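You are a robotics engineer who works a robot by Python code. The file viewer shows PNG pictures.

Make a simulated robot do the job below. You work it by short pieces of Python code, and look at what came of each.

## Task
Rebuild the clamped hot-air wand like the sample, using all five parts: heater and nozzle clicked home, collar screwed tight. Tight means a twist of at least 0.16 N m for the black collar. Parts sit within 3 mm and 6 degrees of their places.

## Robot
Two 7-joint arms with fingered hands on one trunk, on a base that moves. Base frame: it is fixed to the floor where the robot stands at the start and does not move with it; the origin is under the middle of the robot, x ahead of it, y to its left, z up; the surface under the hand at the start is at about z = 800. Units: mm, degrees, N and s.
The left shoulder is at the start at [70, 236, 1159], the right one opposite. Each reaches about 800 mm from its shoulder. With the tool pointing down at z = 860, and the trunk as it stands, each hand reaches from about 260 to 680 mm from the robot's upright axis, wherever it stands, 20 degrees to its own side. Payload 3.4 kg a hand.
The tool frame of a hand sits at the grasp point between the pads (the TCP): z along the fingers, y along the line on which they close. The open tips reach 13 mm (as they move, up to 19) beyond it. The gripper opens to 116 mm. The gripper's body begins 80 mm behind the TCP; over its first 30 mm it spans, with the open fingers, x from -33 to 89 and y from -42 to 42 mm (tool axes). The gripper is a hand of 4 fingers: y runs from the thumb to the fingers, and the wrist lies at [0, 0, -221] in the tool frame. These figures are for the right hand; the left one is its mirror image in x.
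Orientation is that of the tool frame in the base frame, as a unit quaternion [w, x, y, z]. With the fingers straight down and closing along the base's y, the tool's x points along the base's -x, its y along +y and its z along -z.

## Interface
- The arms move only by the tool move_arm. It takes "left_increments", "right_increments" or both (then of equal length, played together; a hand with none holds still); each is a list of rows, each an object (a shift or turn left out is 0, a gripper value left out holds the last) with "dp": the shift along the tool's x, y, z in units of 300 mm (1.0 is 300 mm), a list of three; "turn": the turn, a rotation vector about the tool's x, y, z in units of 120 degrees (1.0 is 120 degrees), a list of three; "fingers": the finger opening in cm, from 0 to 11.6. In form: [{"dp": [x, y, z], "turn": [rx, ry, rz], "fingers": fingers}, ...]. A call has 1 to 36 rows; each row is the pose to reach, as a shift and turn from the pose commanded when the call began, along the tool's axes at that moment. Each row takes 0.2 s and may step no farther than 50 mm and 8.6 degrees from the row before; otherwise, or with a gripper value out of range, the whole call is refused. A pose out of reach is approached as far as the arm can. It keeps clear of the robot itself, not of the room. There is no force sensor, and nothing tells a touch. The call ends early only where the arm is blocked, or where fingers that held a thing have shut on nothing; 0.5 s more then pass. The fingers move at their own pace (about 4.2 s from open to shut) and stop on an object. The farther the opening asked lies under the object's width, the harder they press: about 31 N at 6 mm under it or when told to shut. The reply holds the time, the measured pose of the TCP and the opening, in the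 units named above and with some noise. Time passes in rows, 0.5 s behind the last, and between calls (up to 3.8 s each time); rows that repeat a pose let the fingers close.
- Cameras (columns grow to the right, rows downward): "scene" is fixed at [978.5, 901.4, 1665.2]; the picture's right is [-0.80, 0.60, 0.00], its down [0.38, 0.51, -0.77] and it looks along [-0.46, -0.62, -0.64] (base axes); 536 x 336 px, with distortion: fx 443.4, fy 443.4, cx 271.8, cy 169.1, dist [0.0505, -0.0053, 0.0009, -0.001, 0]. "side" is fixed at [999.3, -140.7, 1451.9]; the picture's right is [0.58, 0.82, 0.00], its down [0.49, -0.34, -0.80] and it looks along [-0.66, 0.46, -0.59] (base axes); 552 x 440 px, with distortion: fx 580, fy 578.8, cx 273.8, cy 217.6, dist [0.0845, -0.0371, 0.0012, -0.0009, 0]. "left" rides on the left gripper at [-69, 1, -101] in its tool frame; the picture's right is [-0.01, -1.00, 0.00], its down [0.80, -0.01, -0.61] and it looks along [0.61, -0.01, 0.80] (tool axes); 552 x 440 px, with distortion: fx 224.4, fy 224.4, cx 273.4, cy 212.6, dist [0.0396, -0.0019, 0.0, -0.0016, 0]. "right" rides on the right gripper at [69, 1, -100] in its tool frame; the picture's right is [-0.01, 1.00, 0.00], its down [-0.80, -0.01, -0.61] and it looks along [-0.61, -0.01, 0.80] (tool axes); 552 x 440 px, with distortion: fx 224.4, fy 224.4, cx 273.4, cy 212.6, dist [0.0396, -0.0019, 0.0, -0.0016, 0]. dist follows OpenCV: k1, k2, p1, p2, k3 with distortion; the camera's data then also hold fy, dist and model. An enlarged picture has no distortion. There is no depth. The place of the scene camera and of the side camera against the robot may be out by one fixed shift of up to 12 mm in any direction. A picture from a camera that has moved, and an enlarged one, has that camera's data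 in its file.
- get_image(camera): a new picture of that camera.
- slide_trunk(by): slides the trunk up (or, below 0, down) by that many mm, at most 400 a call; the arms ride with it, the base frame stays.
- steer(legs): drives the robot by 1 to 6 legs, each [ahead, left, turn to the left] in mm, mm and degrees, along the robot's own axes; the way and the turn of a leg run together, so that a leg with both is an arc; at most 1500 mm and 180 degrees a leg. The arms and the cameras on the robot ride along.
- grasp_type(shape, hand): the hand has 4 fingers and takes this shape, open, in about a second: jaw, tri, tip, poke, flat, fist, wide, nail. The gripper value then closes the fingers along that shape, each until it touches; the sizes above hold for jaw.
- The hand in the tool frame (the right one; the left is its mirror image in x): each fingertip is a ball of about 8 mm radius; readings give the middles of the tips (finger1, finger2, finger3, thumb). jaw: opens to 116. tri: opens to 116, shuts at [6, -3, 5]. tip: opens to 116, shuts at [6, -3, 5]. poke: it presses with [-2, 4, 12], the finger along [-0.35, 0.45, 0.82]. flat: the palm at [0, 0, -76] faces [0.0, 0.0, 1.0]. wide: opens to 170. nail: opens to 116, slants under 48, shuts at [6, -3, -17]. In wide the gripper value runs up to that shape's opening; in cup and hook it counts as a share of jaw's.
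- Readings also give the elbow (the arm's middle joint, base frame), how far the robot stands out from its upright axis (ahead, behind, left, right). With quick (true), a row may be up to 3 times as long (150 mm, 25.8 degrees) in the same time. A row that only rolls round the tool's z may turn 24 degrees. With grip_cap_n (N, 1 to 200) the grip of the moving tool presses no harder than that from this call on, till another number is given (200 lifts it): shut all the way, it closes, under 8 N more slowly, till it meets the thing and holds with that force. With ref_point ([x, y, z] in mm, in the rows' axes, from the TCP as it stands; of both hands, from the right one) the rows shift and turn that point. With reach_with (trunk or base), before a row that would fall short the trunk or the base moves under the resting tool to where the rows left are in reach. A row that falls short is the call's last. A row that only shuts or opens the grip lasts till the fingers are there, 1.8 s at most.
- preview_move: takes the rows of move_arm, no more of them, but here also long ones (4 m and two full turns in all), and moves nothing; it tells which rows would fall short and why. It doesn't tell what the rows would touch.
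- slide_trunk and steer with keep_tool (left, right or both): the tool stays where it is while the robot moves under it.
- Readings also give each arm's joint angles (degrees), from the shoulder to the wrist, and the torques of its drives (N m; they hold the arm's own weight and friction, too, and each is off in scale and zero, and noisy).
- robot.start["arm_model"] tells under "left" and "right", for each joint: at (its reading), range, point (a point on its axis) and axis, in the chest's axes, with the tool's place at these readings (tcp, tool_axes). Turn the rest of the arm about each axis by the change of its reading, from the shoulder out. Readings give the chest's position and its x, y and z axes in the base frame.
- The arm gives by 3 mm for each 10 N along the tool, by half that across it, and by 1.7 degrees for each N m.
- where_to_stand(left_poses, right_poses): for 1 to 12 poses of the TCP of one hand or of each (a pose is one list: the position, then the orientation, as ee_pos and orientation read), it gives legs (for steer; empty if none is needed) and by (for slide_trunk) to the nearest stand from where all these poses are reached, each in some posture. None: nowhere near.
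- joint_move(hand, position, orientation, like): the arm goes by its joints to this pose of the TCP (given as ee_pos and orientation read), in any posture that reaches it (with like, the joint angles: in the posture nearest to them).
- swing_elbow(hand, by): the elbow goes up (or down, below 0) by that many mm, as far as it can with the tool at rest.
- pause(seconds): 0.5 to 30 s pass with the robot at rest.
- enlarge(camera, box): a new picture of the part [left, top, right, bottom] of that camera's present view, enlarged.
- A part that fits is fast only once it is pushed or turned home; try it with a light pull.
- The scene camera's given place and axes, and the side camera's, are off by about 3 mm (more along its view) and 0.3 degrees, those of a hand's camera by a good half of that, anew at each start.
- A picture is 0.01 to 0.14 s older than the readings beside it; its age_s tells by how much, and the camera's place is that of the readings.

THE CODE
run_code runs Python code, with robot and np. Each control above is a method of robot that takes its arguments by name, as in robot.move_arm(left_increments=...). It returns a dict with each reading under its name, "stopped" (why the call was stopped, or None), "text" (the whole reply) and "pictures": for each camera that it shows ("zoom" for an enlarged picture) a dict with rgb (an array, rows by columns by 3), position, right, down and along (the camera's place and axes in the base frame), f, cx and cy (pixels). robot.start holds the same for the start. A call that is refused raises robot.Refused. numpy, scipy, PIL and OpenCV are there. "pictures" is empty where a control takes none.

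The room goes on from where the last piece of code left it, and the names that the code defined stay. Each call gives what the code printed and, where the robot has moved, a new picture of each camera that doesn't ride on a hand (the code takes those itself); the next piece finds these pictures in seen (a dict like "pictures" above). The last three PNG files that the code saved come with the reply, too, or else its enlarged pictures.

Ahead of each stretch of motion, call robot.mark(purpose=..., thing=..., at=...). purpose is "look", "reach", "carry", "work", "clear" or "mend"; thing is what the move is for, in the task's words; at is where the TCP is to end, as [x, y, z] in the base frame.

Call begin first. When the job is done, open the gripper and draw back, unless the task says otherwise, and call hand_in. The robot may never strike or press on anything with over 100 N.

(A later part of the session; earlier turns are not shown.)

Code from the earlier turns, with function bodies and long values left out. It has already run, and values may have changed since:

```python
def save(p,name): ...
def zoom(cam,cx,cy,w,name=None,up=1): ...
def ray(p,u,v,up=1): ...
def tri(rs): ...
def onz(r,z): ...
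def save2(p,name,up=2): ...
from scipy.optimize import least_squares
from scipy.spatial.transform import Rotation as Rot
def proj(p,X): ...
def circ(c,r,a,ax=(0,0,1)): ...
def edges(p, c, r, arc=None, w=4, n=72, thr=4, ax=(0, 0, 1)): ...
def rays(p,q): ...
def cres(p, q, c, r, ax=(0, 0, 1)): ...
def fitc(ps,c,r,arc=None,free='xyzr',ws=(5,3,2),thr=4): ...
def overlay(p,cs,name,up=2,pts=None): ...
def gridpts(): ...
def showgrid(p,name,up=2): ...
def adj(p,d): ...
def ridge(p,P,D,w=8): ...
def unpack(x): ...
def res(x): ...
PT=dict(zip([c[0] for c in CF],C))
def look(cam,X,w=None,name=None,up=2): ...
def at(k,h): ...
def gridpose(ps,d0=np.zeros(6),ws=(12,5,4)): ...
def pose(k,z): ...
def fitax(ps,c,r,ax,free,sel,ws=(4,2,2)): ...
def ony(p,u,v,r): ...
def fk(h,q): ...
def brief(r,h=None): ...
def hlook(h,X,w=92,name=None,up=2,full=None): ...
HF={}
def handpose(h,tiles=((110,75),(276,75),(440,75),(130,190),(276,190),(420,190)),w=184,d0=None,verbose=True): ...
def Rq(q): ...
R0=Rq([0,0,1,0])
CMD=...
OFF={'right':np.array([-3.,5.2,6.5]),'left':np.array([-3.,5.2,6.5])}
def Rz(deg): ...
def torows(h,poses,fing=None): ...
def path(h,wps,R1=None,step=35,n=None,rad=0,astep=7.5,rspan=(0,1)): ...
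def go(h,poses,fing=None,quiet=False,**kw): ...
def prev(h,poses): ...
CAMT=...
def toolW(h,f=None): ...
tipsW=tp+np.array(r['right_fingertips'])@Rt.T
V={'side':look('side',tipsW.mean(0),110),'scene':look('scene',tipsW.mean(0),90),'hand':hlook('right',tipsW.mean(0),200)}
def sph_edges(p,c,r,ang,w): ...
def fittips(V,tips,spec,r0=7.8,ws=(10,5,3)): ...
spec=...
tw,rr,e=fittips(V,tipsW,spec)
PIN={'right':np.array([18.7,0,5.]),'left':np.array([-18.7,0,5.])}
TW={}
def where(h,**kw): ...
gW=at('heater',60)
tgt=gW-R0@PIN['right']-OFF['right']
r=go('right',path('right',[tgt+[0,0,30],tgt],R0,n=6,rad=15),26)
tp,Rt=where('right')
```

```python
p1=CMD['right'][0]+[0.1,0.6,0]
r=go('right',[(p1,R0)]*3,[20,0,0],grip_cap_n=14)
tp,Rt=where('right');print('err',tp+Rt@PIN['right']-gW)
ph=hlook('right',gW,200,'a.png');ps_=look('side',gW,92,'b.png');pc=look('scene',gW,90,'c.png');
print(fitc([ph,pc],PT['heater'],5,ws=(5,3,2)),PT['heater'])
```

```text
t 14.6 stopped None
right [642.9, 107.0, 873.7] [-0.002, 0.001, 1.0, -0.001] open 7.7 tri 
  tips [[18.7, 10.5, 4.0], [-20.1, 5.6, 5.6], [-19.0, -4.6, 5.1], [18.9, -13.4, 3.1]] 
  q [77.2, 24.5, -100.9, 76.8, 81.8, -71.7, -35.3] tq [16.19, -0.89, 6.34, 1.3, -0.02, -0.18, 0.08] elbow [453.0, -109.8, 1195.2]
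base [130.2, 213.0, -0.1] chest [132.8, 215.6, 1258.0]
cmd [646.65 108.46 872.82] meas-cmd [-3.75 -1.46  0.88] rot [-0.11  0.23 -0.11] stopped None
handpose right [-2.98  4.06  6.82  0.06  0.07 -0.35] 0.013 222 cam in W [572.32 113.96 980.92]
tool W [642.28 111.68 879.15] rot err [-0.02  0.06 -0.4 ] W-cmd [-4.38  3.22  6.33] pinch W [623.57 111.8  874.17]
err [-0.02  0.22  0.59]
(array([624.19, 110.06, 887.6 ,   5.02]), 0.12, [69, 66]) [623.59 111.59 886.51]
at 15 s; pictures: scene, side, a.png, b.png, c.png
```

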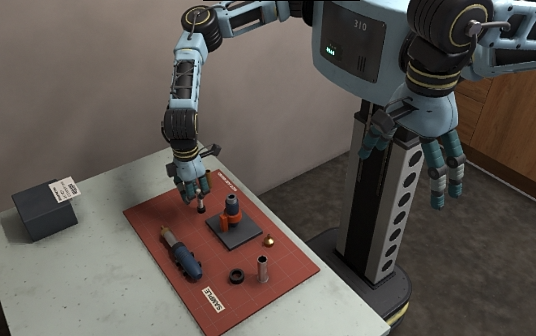

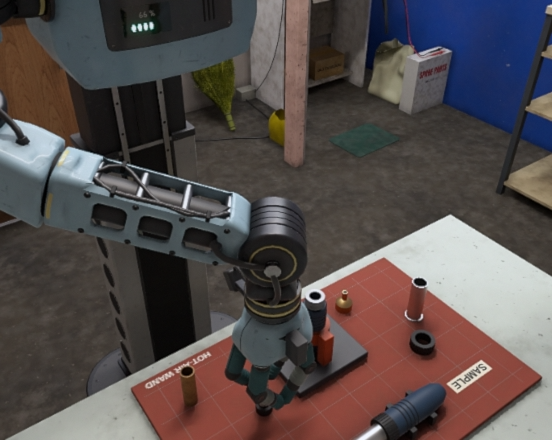

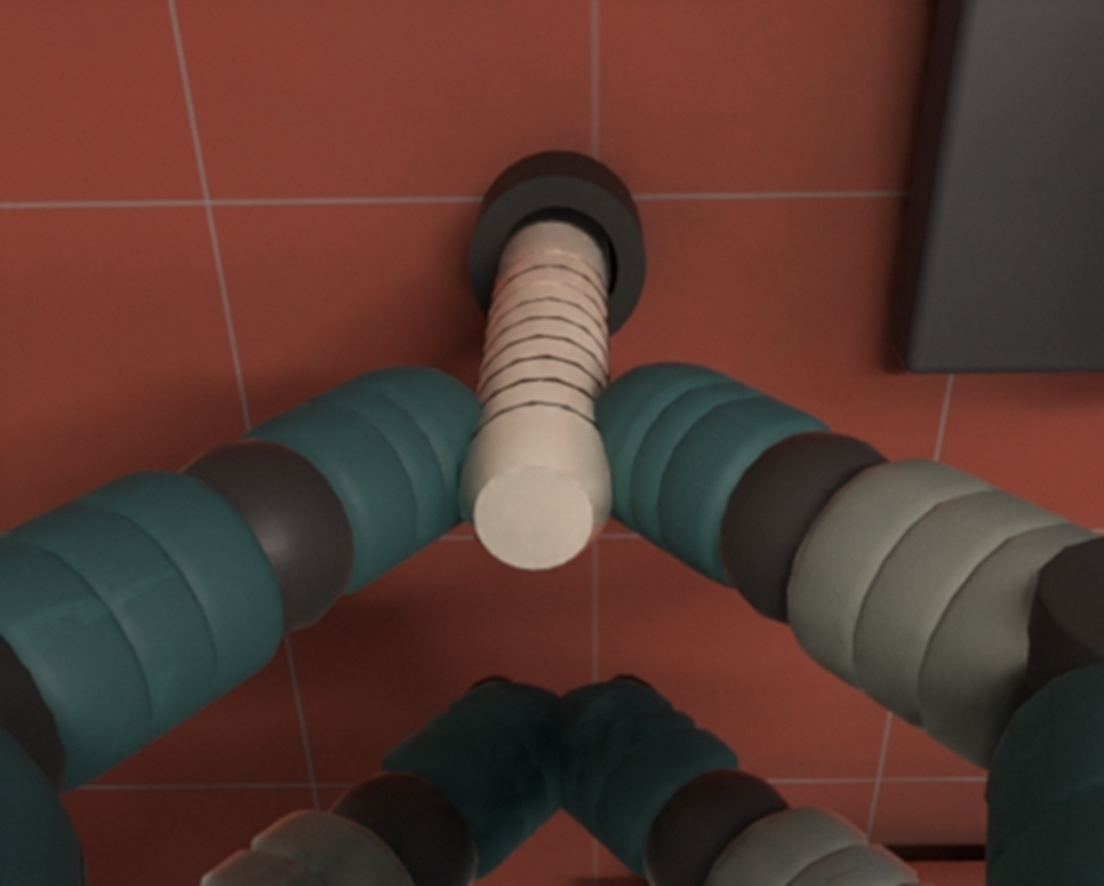

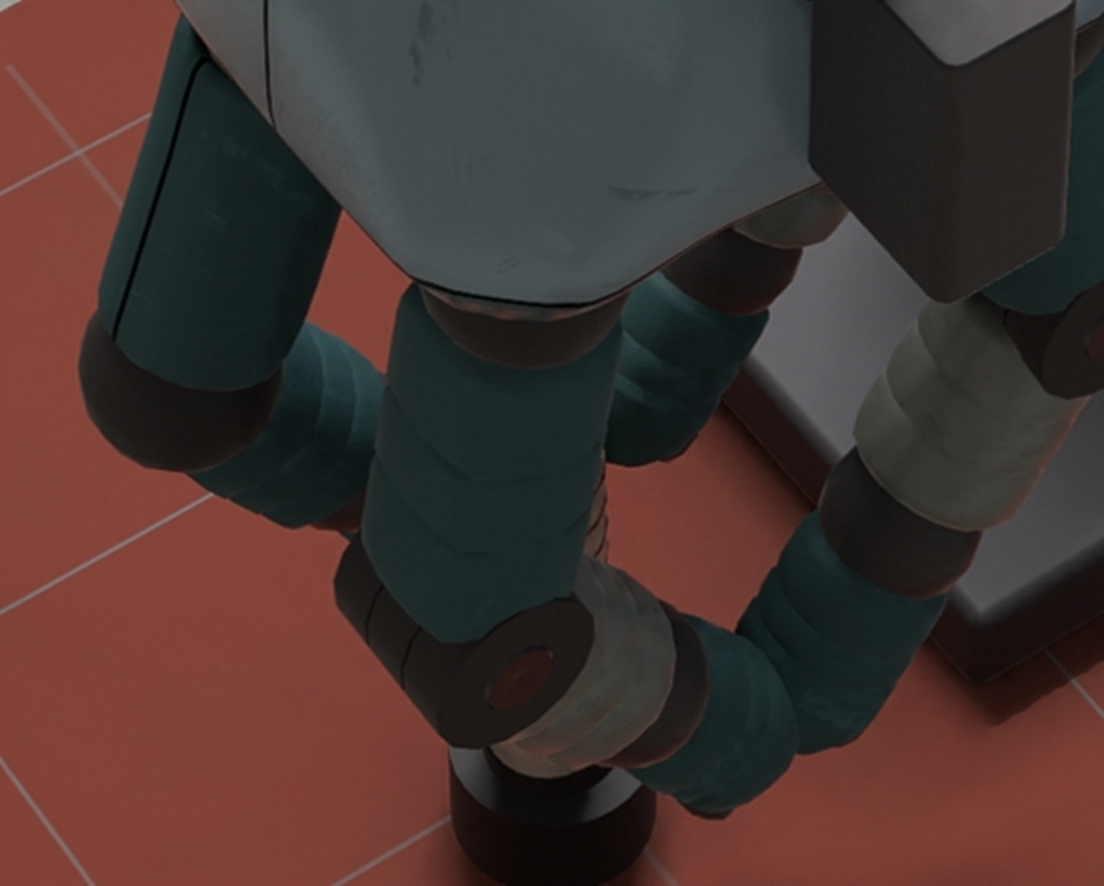

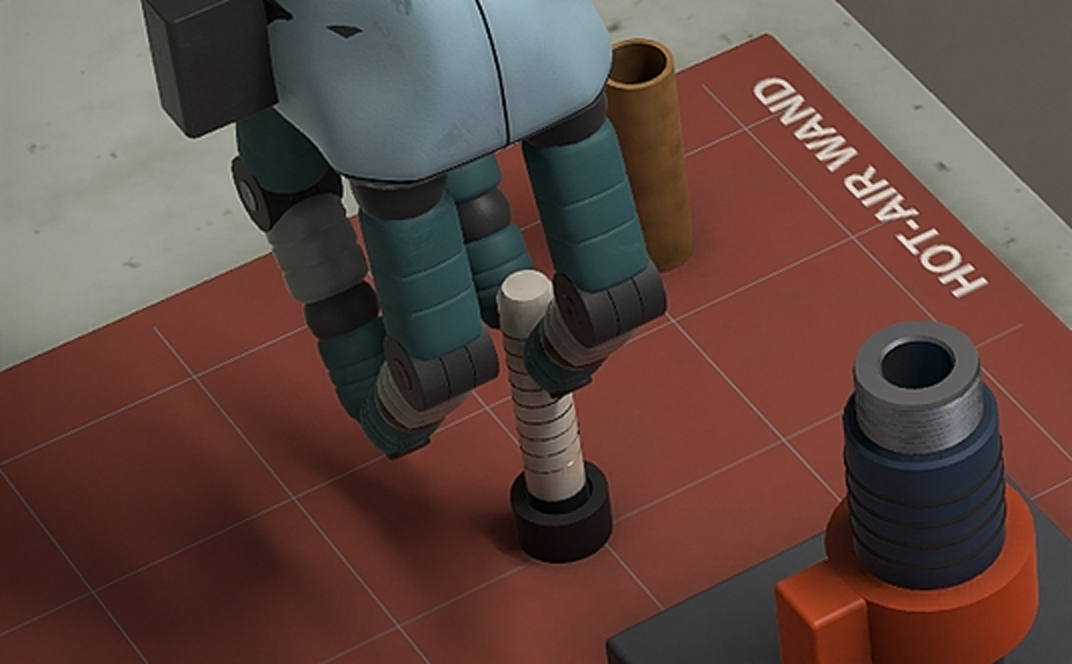

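```python
HT=PT['handle'].copy()
p0=CMD['right'][0]
tgt=np.r_[HT[:2]+[0,0.6],HT[2]+7+59.5]-R0@PIN['right']-OFF['right']
robot.mark(purpose='carry',thing='heater',at=(tgt-[0,0,20]).tolist())
ps=path('right',[np.r_[p0[:2],tgt[2]+22],tgt+[0,0,22],tgt],R0,n=18,rad=[55,25])
r=go('right',ps)
tp,Rt=where('right')
mid=HT+[0,0,35]
V={'hand':hlook('right',mid,170,'a.png'),'side':look('side',mid,92,'b.png'),'scene':look('scene',mid,90,'c.png')}
```

```text
t 18.8 stopped None
right [609.0, 212.8, 990.9] [-0.002, 0.001, 1.0, -0.001] open 7.7 tri 
  tips [[19.7, 10.2, 2.4], [-20.1, 5.6, 5.6], [-19.0, -4.6, 5.1], [18.9, -13.4, 3.1]] 
  q [87.9, 13.8, -95.2, 82.7, 88.7, -84.1, -20.9] tq [15.56, -1.27, 6.93, 0.73, -0.04, -0.12, 0.1] elbow [472.9, -58.2, 1246.2]
base [130.2, 213.0, -0.1] chest [132.8, 216.0, 1258.3]
cmd [611.98 214.   990.78] meas-cmd [-2.98 -1.2   0.12] rot [-0.11  0.23 -0.11] stopped None
handpose right [-3.47  4.27  6.21 -0.01  0.01 -0.25] 0.02 926 cam in W [ 537.83  219.57 1098.71]
tool W [607.91 217.22 997.02] rot err [-0.06 -0.01 -0.39] W-cmd [-4.07  3.22  6.24] pinch W [589.21 217.34 992.02]
at 19 s; pictures: scene, side, a.png, b.png, c.png
```

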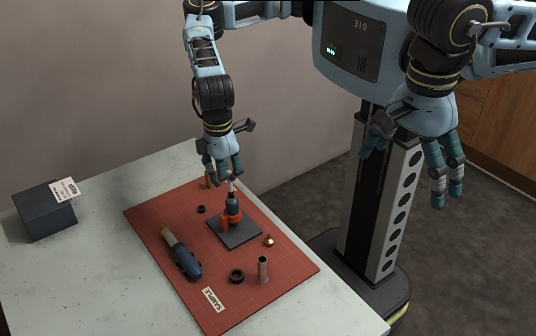

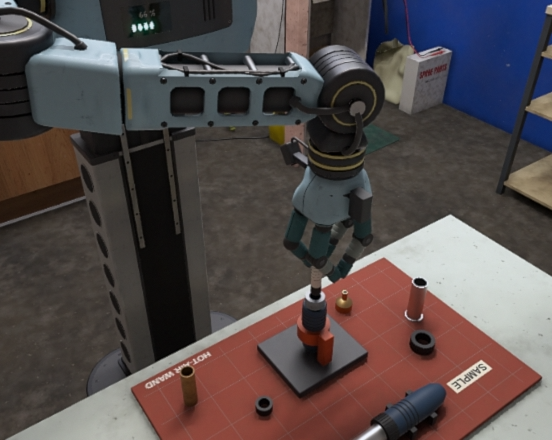

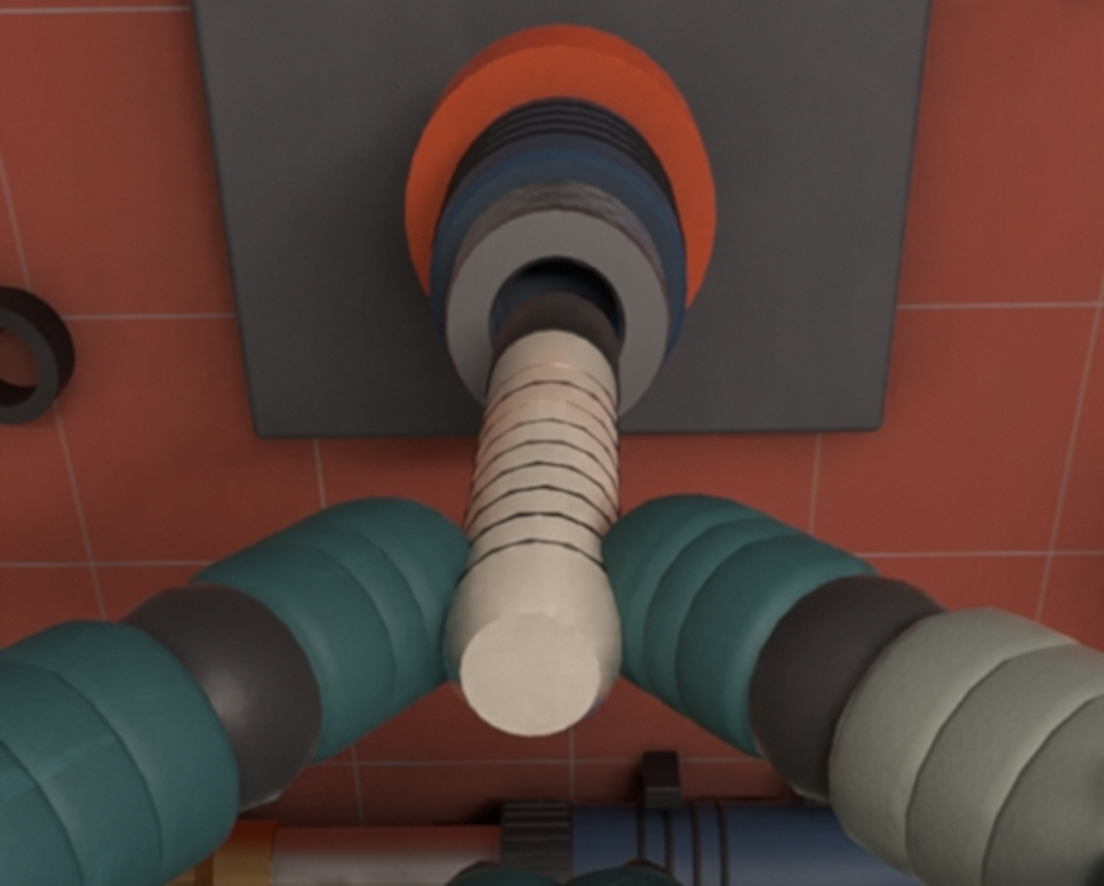

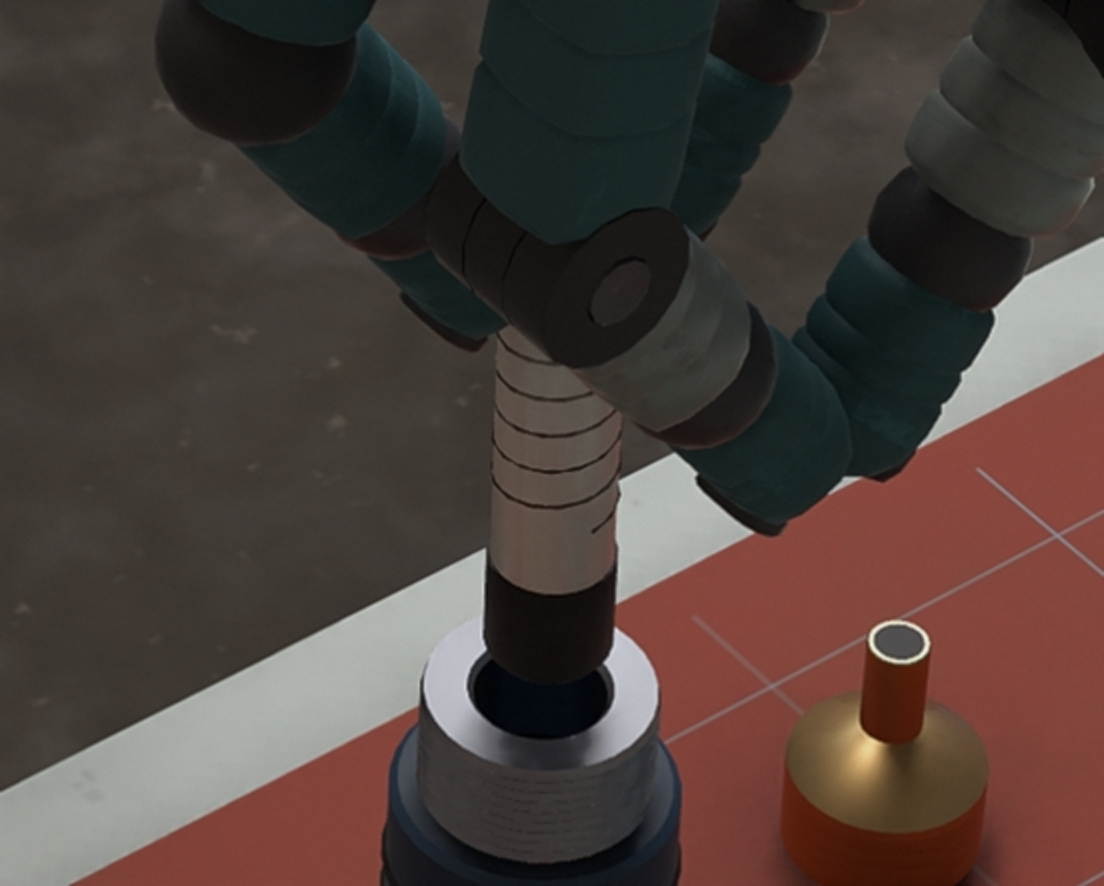

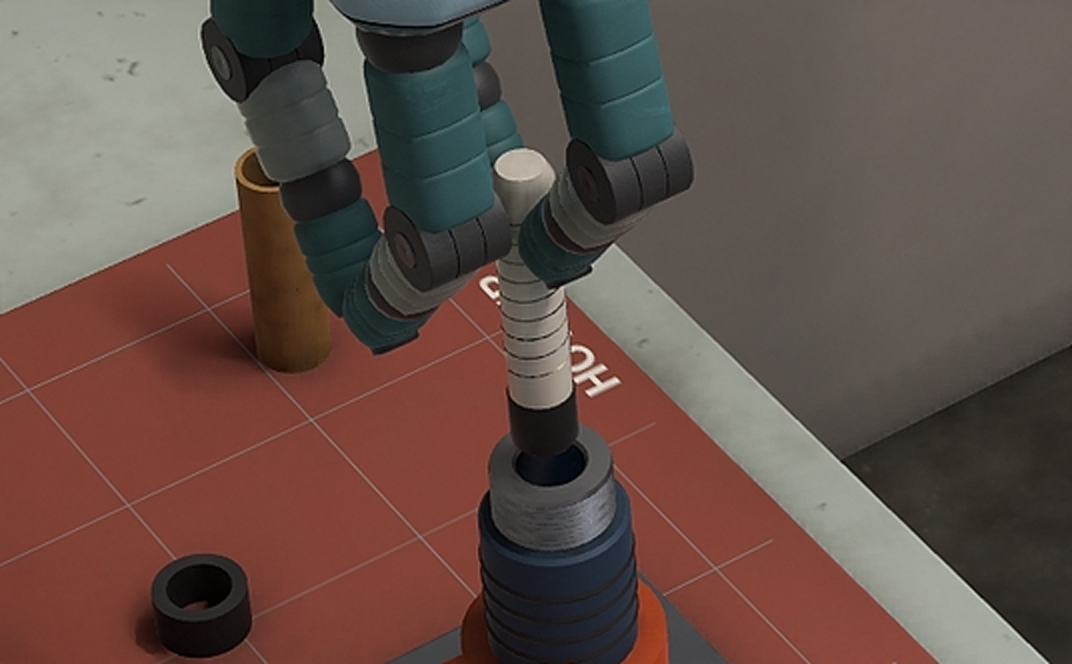

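```python
top=fitc([V['hand'],V['scene']],np.array([624.19,110.06,887.6])+(tp-[642.28,111.68,879.15]),5,ws=(5,3,2));print(top)
res_=[]
for hh in (12,13,14,15):
    j=fitc(list(V.values()),np.r_[HT[:2],top[0][2]-73+hh],6.5,(-65,65),ws=(5,3,2));print(hh,j,j[0][:3]-HT)
top=top[0][:3];j=j[0][:3];ax=(top-j)/np.linalg.norm(top-j);bot=top-73*ax
print('axis',np.degrees(ax[:2]),'bottom-HT',bot-HT)
overlay(V['side'],[(j,6.5),(bot,5.5),(bot+ax*2,6.8),(HT,7.8),(HT,12.5)],'a.png')
```

```text
(array([ 589.75,  215.57, 1005.44,    5.03]), 0.13, [64, 68])
12 (array([589.62, 216.37, 946.26,   6.64]), 0.16, [72, 72, 72]) [ 0.72 -0.25 20.65]
13 (array([589.62, 216.37, 946.26,   6.64]), 0.16, [72, 72, 72]) [ 0.72 -0.25 20.65]
14 (array([589.62, 216.37, 946.26,   6.64]), 0.16, [72, 72, 72]) [ 0.71 -0.25 20.65]
15 (array([589.62, 216.37, 946.26,   6.64]), 0.16, [72, 72, 72]) [ 0.72 -0.25 20.65]
axis [ 0.13 -0.78] bottom-HT [ 0.68 -0.06  6.85]
at 19 s; pictures: a.png
```

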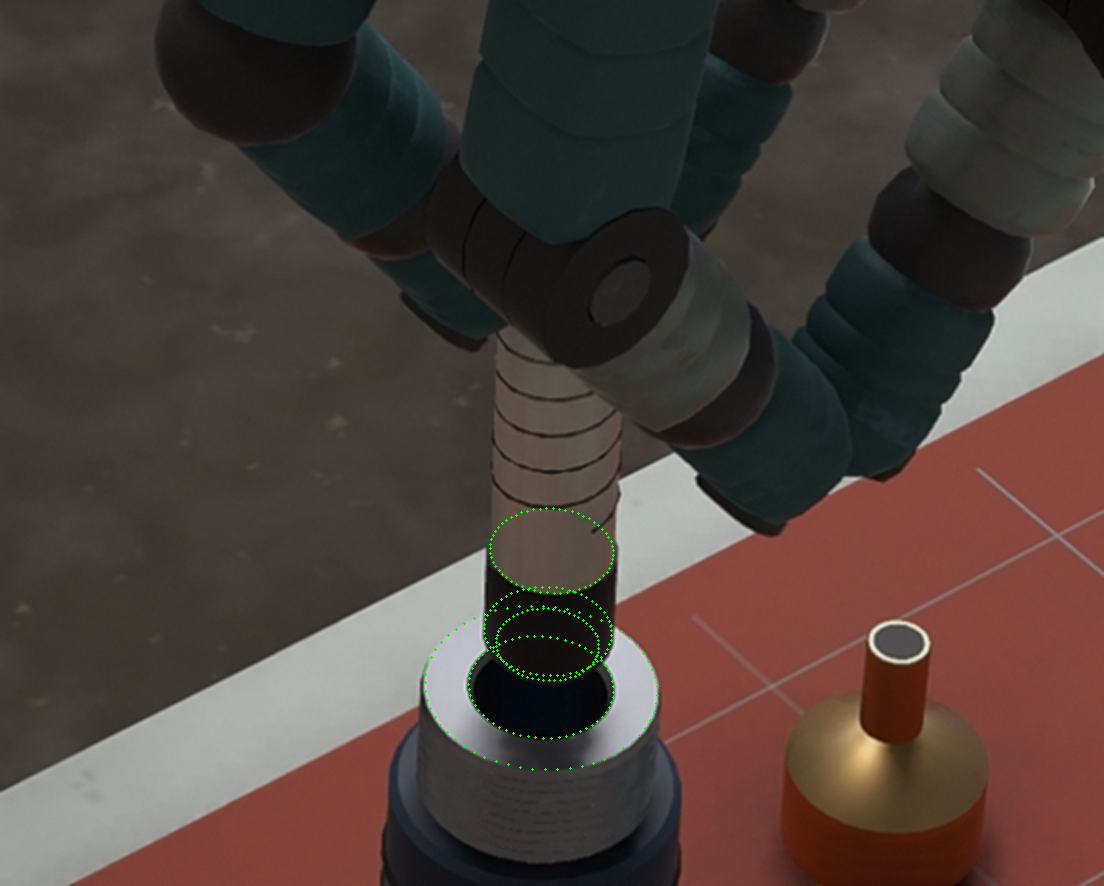

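```python
p0=CMD['right'][0];top0=top.copy();tp0=tp.copy()
robot.mark(purpose='work',thing='heater',at=(p0+[-.7,.5,-22]).tolist())
ps=[(p0+d,R0) for d in np.array([[-.5,.1,-1.5],[-.7,.1,-4],[-.7,.1,-7],[-.7,.1,-10],[-.7,.2,-13],[-.7,.3,-16],[-.7,.4,-18.5],[-.7,.5,-20.5],[-.7,.5,-22]])]
r=go('right',ps)
def heaterstate(guess):
    global V,tp,Rt
    tp,Rt=where('right')
    mid=HT+[0,0,30]
    V={'hand':hlook('right',mid,170,'a.png'),'side':look('side',mid,92,'b.png'),'scene':look('scene',mid,90,'c.png')}
    best=min((fitc([V['hand'],V['scene']],guess+[0,0,dz],5,ws=(8,4,2)) for dz in (0,1.5,3)),key=lambda t:t[1]+abs(t[0][3]-5))
    print('top-HT',best[0][:3]-HT,best[0][3],best[1:], 'top in tool',Rt.T@(best[0][:3]-tp))
    return best[0][:3]
print('before',Rt.T@(top0-tp0))
top=heaterstate(HT+[0,-.5,59])
```

```text
t 21.0 stopped None
right [609.3, 213.9, 970.3] [-0.003, 0.001, 1.0, -0.001] open 7.8 tri 
  tips [[19.7, 10.2, 2.4], [-20.1, 5.6, 5.6], [-19.0, -4.6, 5.1], [18.9, -13.4, 3.1]] 
  q [85.8, 13.3, -96.3, 81.7, 87.0, -82.3, -21.2] tq [14.28, -1.4, 5.75, -0.42, -0.19, -0.24, 0.04] elbow [472.5, -59.0, 1236.0]
base [130.2, 213.0, 0.0] chest [132.7, 216.7, 1258.7]
cmd [611.28 214.5  968.78] meas-cmd [-1.98 -0.6   1.52] rot [-0.11  0.34 -0.11] stopped None
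before [18.14 -1.79 -8.42]
handpose right [-2.81  4.52  5.64 -0.02 -0.   -0.16] 0.022 839 cam in W [ 537.39  219.72 1077.84]
tool W [607.37 217.44 976.08] rot err [-0.01  0.05 -0.4 ] W-cmd [-3.91  2.94  7.3 ] pinch W [588.66 217.57 971.1 ]
top-HT [ 0.28 -0.72 59.26] 5.024316844386068 (0.11, [63, 70]) top in tool [18.18 -1.67 -8.76]
at 21 s; pictures: scene, side, a.png, b.png, c.png
```

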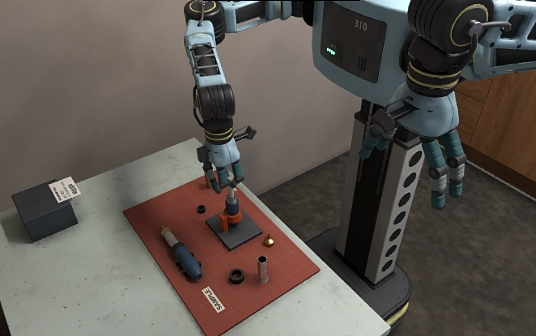

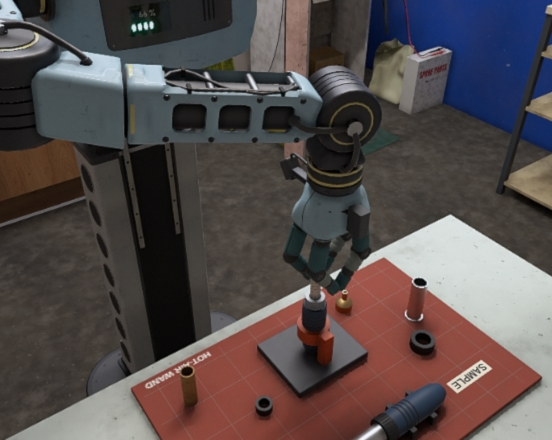

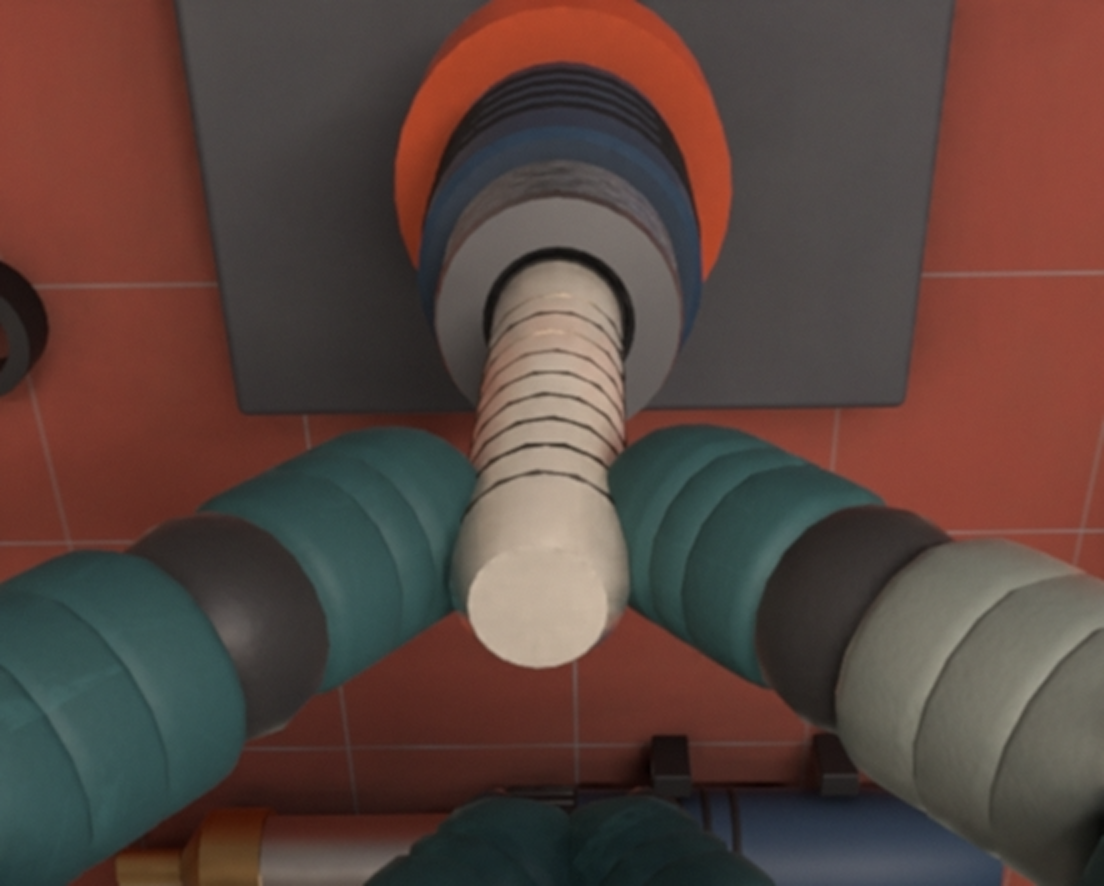

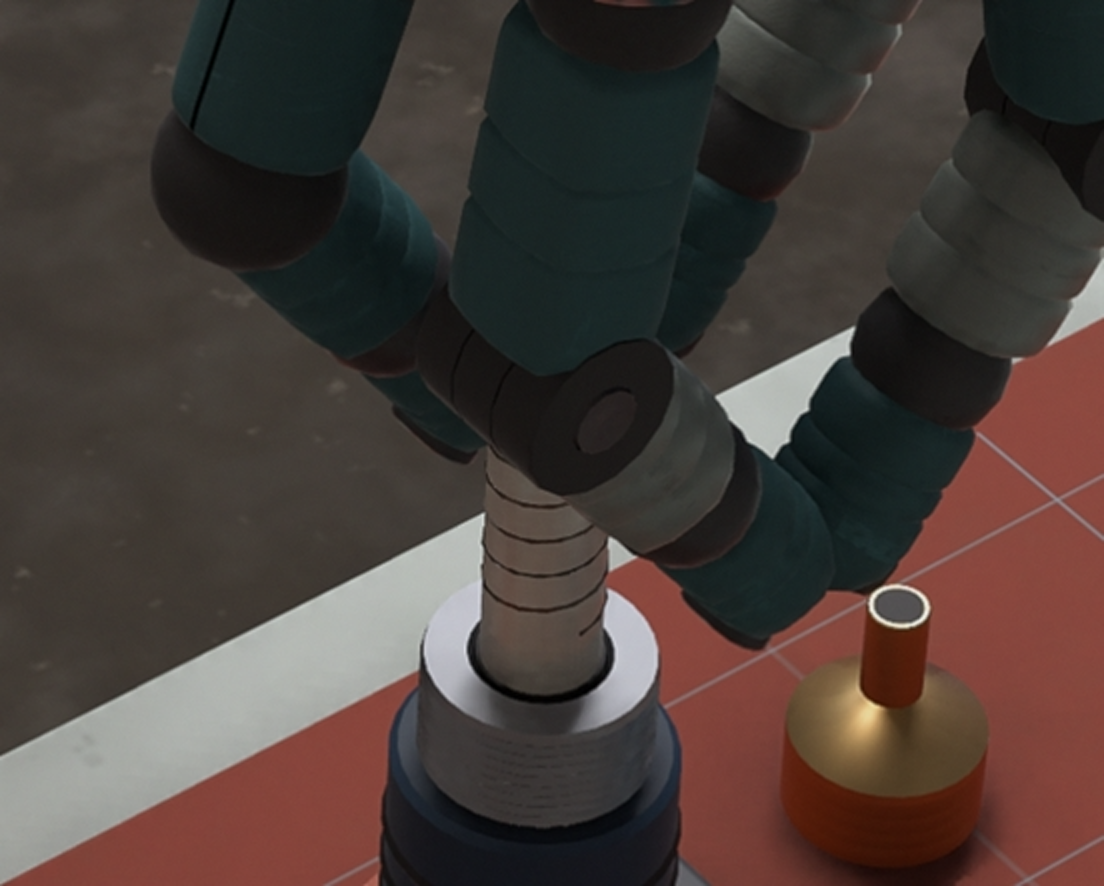

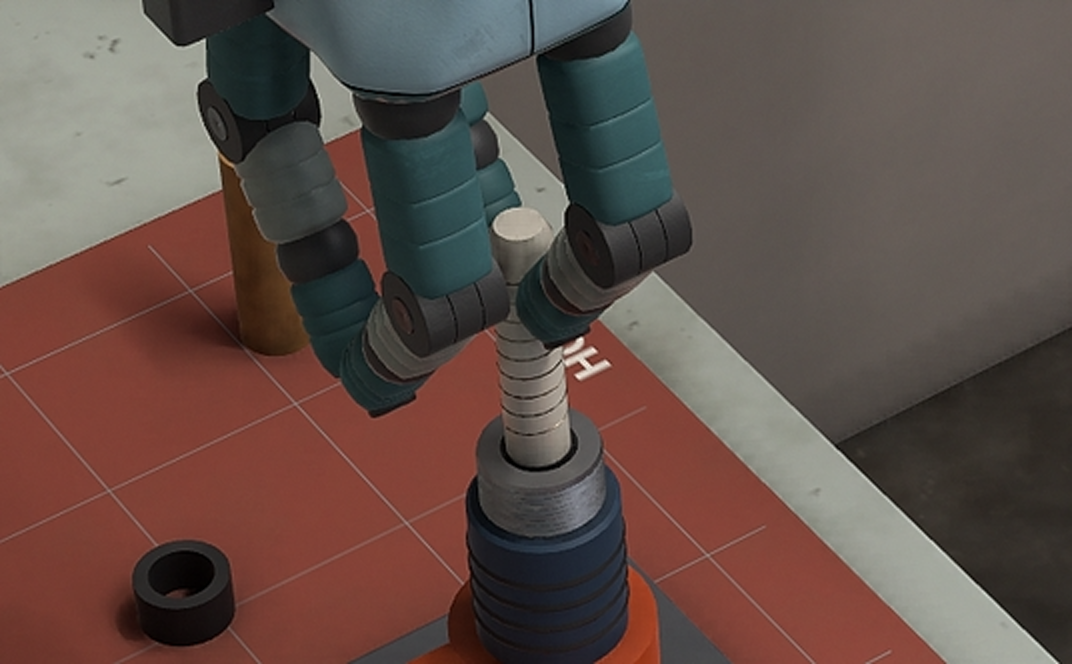

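```python
p0=CMD['right'][0]
ps=[(p0+d,R0) for d in np.array([[-.1,.2,-.3],[-.1,.3,-1],[-.1,.3,-2.5],[-.1,.3,-4],[-.1,.3,-5.5],[-.1,.3,-6.5]])]
r=go('right',ps,0,grip_cap_n=26)
top=heaterstate(HT+[0,-.5,57])
```

```text
t 22.5 stopped None
right [609.5, 214.6, 969.3] [-0.004, 0.001, 1.0, -0.001] open 8.1 tri 
  tips [[19.7, 10.2, 2.4], [-20.1, 5.6, 5.6], [-19.0, -4.6, 5.1], [18.9, -13.4, 3.1]] 
  q [85.4, 12.9, -96.2, 80.9, 87.0, -82.3, -21.5] tq [8.96, -2.47, 2.72, 0.04, -0.11, 0.18, 0.04] elbow [472.0, -58.2, 1230.2]
base [130.2, 213.0, -0.1] chest [130.7, 215.1, 1258.2]
cmd [611.18 214.8  962.28] meas-cmd [-1.68 -0.2   7.02] rot [-0.11  0.46 -0.11] stopped None
handpose right [-3.32  3.85  6.29  0.09 -0.03 -0.26] 0.021 838 cam in W [ 537.48  220.55 1076.69]
tool W [607.1  218.23 974.69] rot err [-0.04  0.25 -0.4 ] W-cmd [-4.08  3.42 12.41] pinch W [588.38 218.35 969.77]
top-HT [ 0.07  0.19 59.16] 5.0267497256725795 (0.09, [61, 70]) top in tool [18.17 -1.55 -9.99]
at 22 s; pictures: scene, side, a.png, b.png, c.png
```

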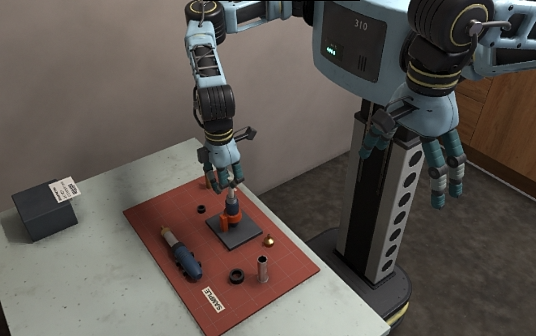

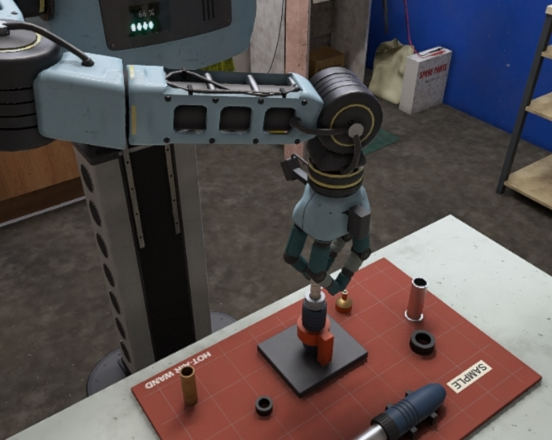

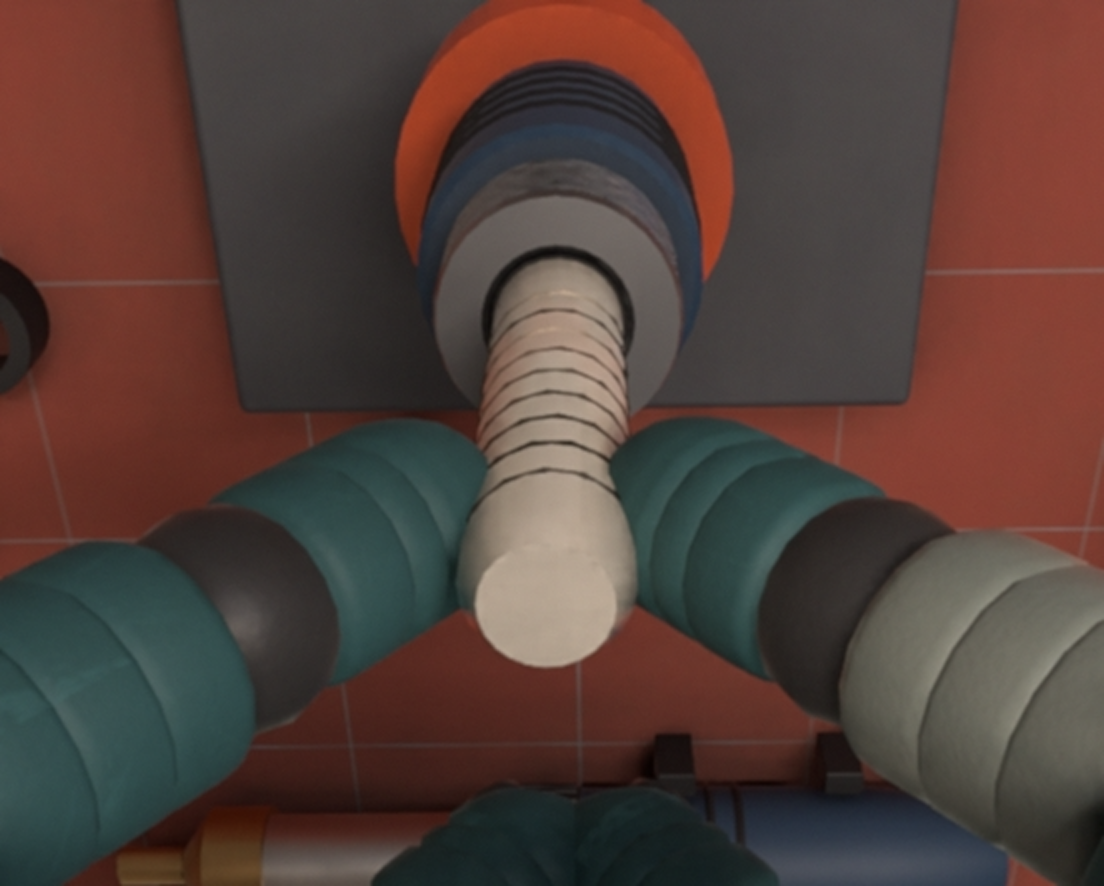

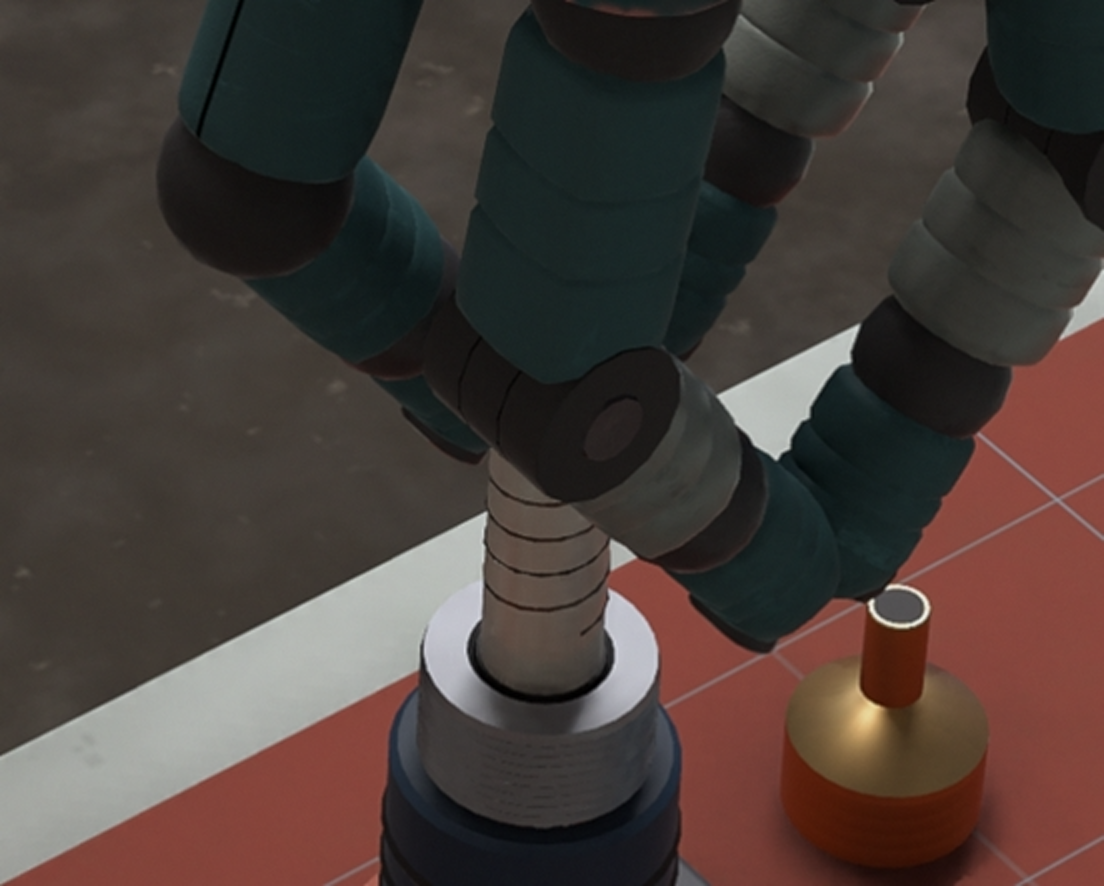

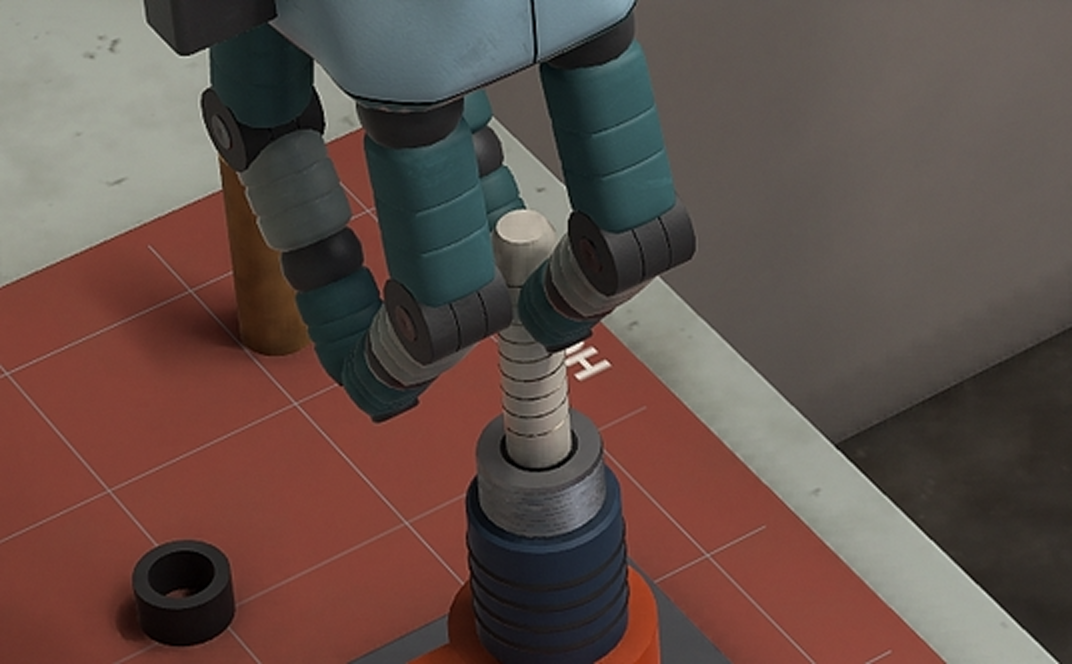

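```python
p0=CMD['right'][0]
robot.mark(purpose='work',thing='heater',at=(p0+[0,0,8.8]).tolist())
ps=[(p0+[0,0,d],R0) for d in (2.5,5.5,7.5,8.8)]
r=go('right',ps)
top=heaterstate(HT+[0,0,59])
```

```text
t 23.5 stopped None
right [608.5, 213.9, 971.2] [-0.002, 0.0, 1.0, -0.002] open 7.8 tri 
  tips [[19.7, 10.2, 2.4], [-20.1, 5.6, 5.6], [-19.0, -4.6, 5.1], [18.9, -13.4, 3.1]] 
  q [85.7, 13.1, -96.1, 81.7, 86.7, -82.5, -21.0] tq [18.06, -1.43, 8.35, 0.37, -0.14, 0.18, 0.14] elbow [471.5, -55.7, 1236.5]
base [130.2, 213.0, -0.1] chest [132.7, 215.9, 1258.3]
cmd [611.18 214.8  971.08] meas-cmd [-2.68 -0.9   0.12] rot [-0.23  0.23  0.  ] stopped None
handpose right [-3.23  4.58  7.06  0.09  0.11 -0.24] 0.021 815 cam in W [ 537.37  220.58 1077.66]
tool W [607.32 218.16 975.89] rot err [-0.12  0.07 -0.36] W-cmd [-3.86  3.36  4.81] pinch W [588.61 218.27 970.91]
top-HT [ 0.13  0.14 59.17] 5.026285113659686 (0.08, [66, 70]) top in tool [18.29 -1.54 -8.87]
at 24 s; pictures: scene, side, a.png, b.png, c.png
```

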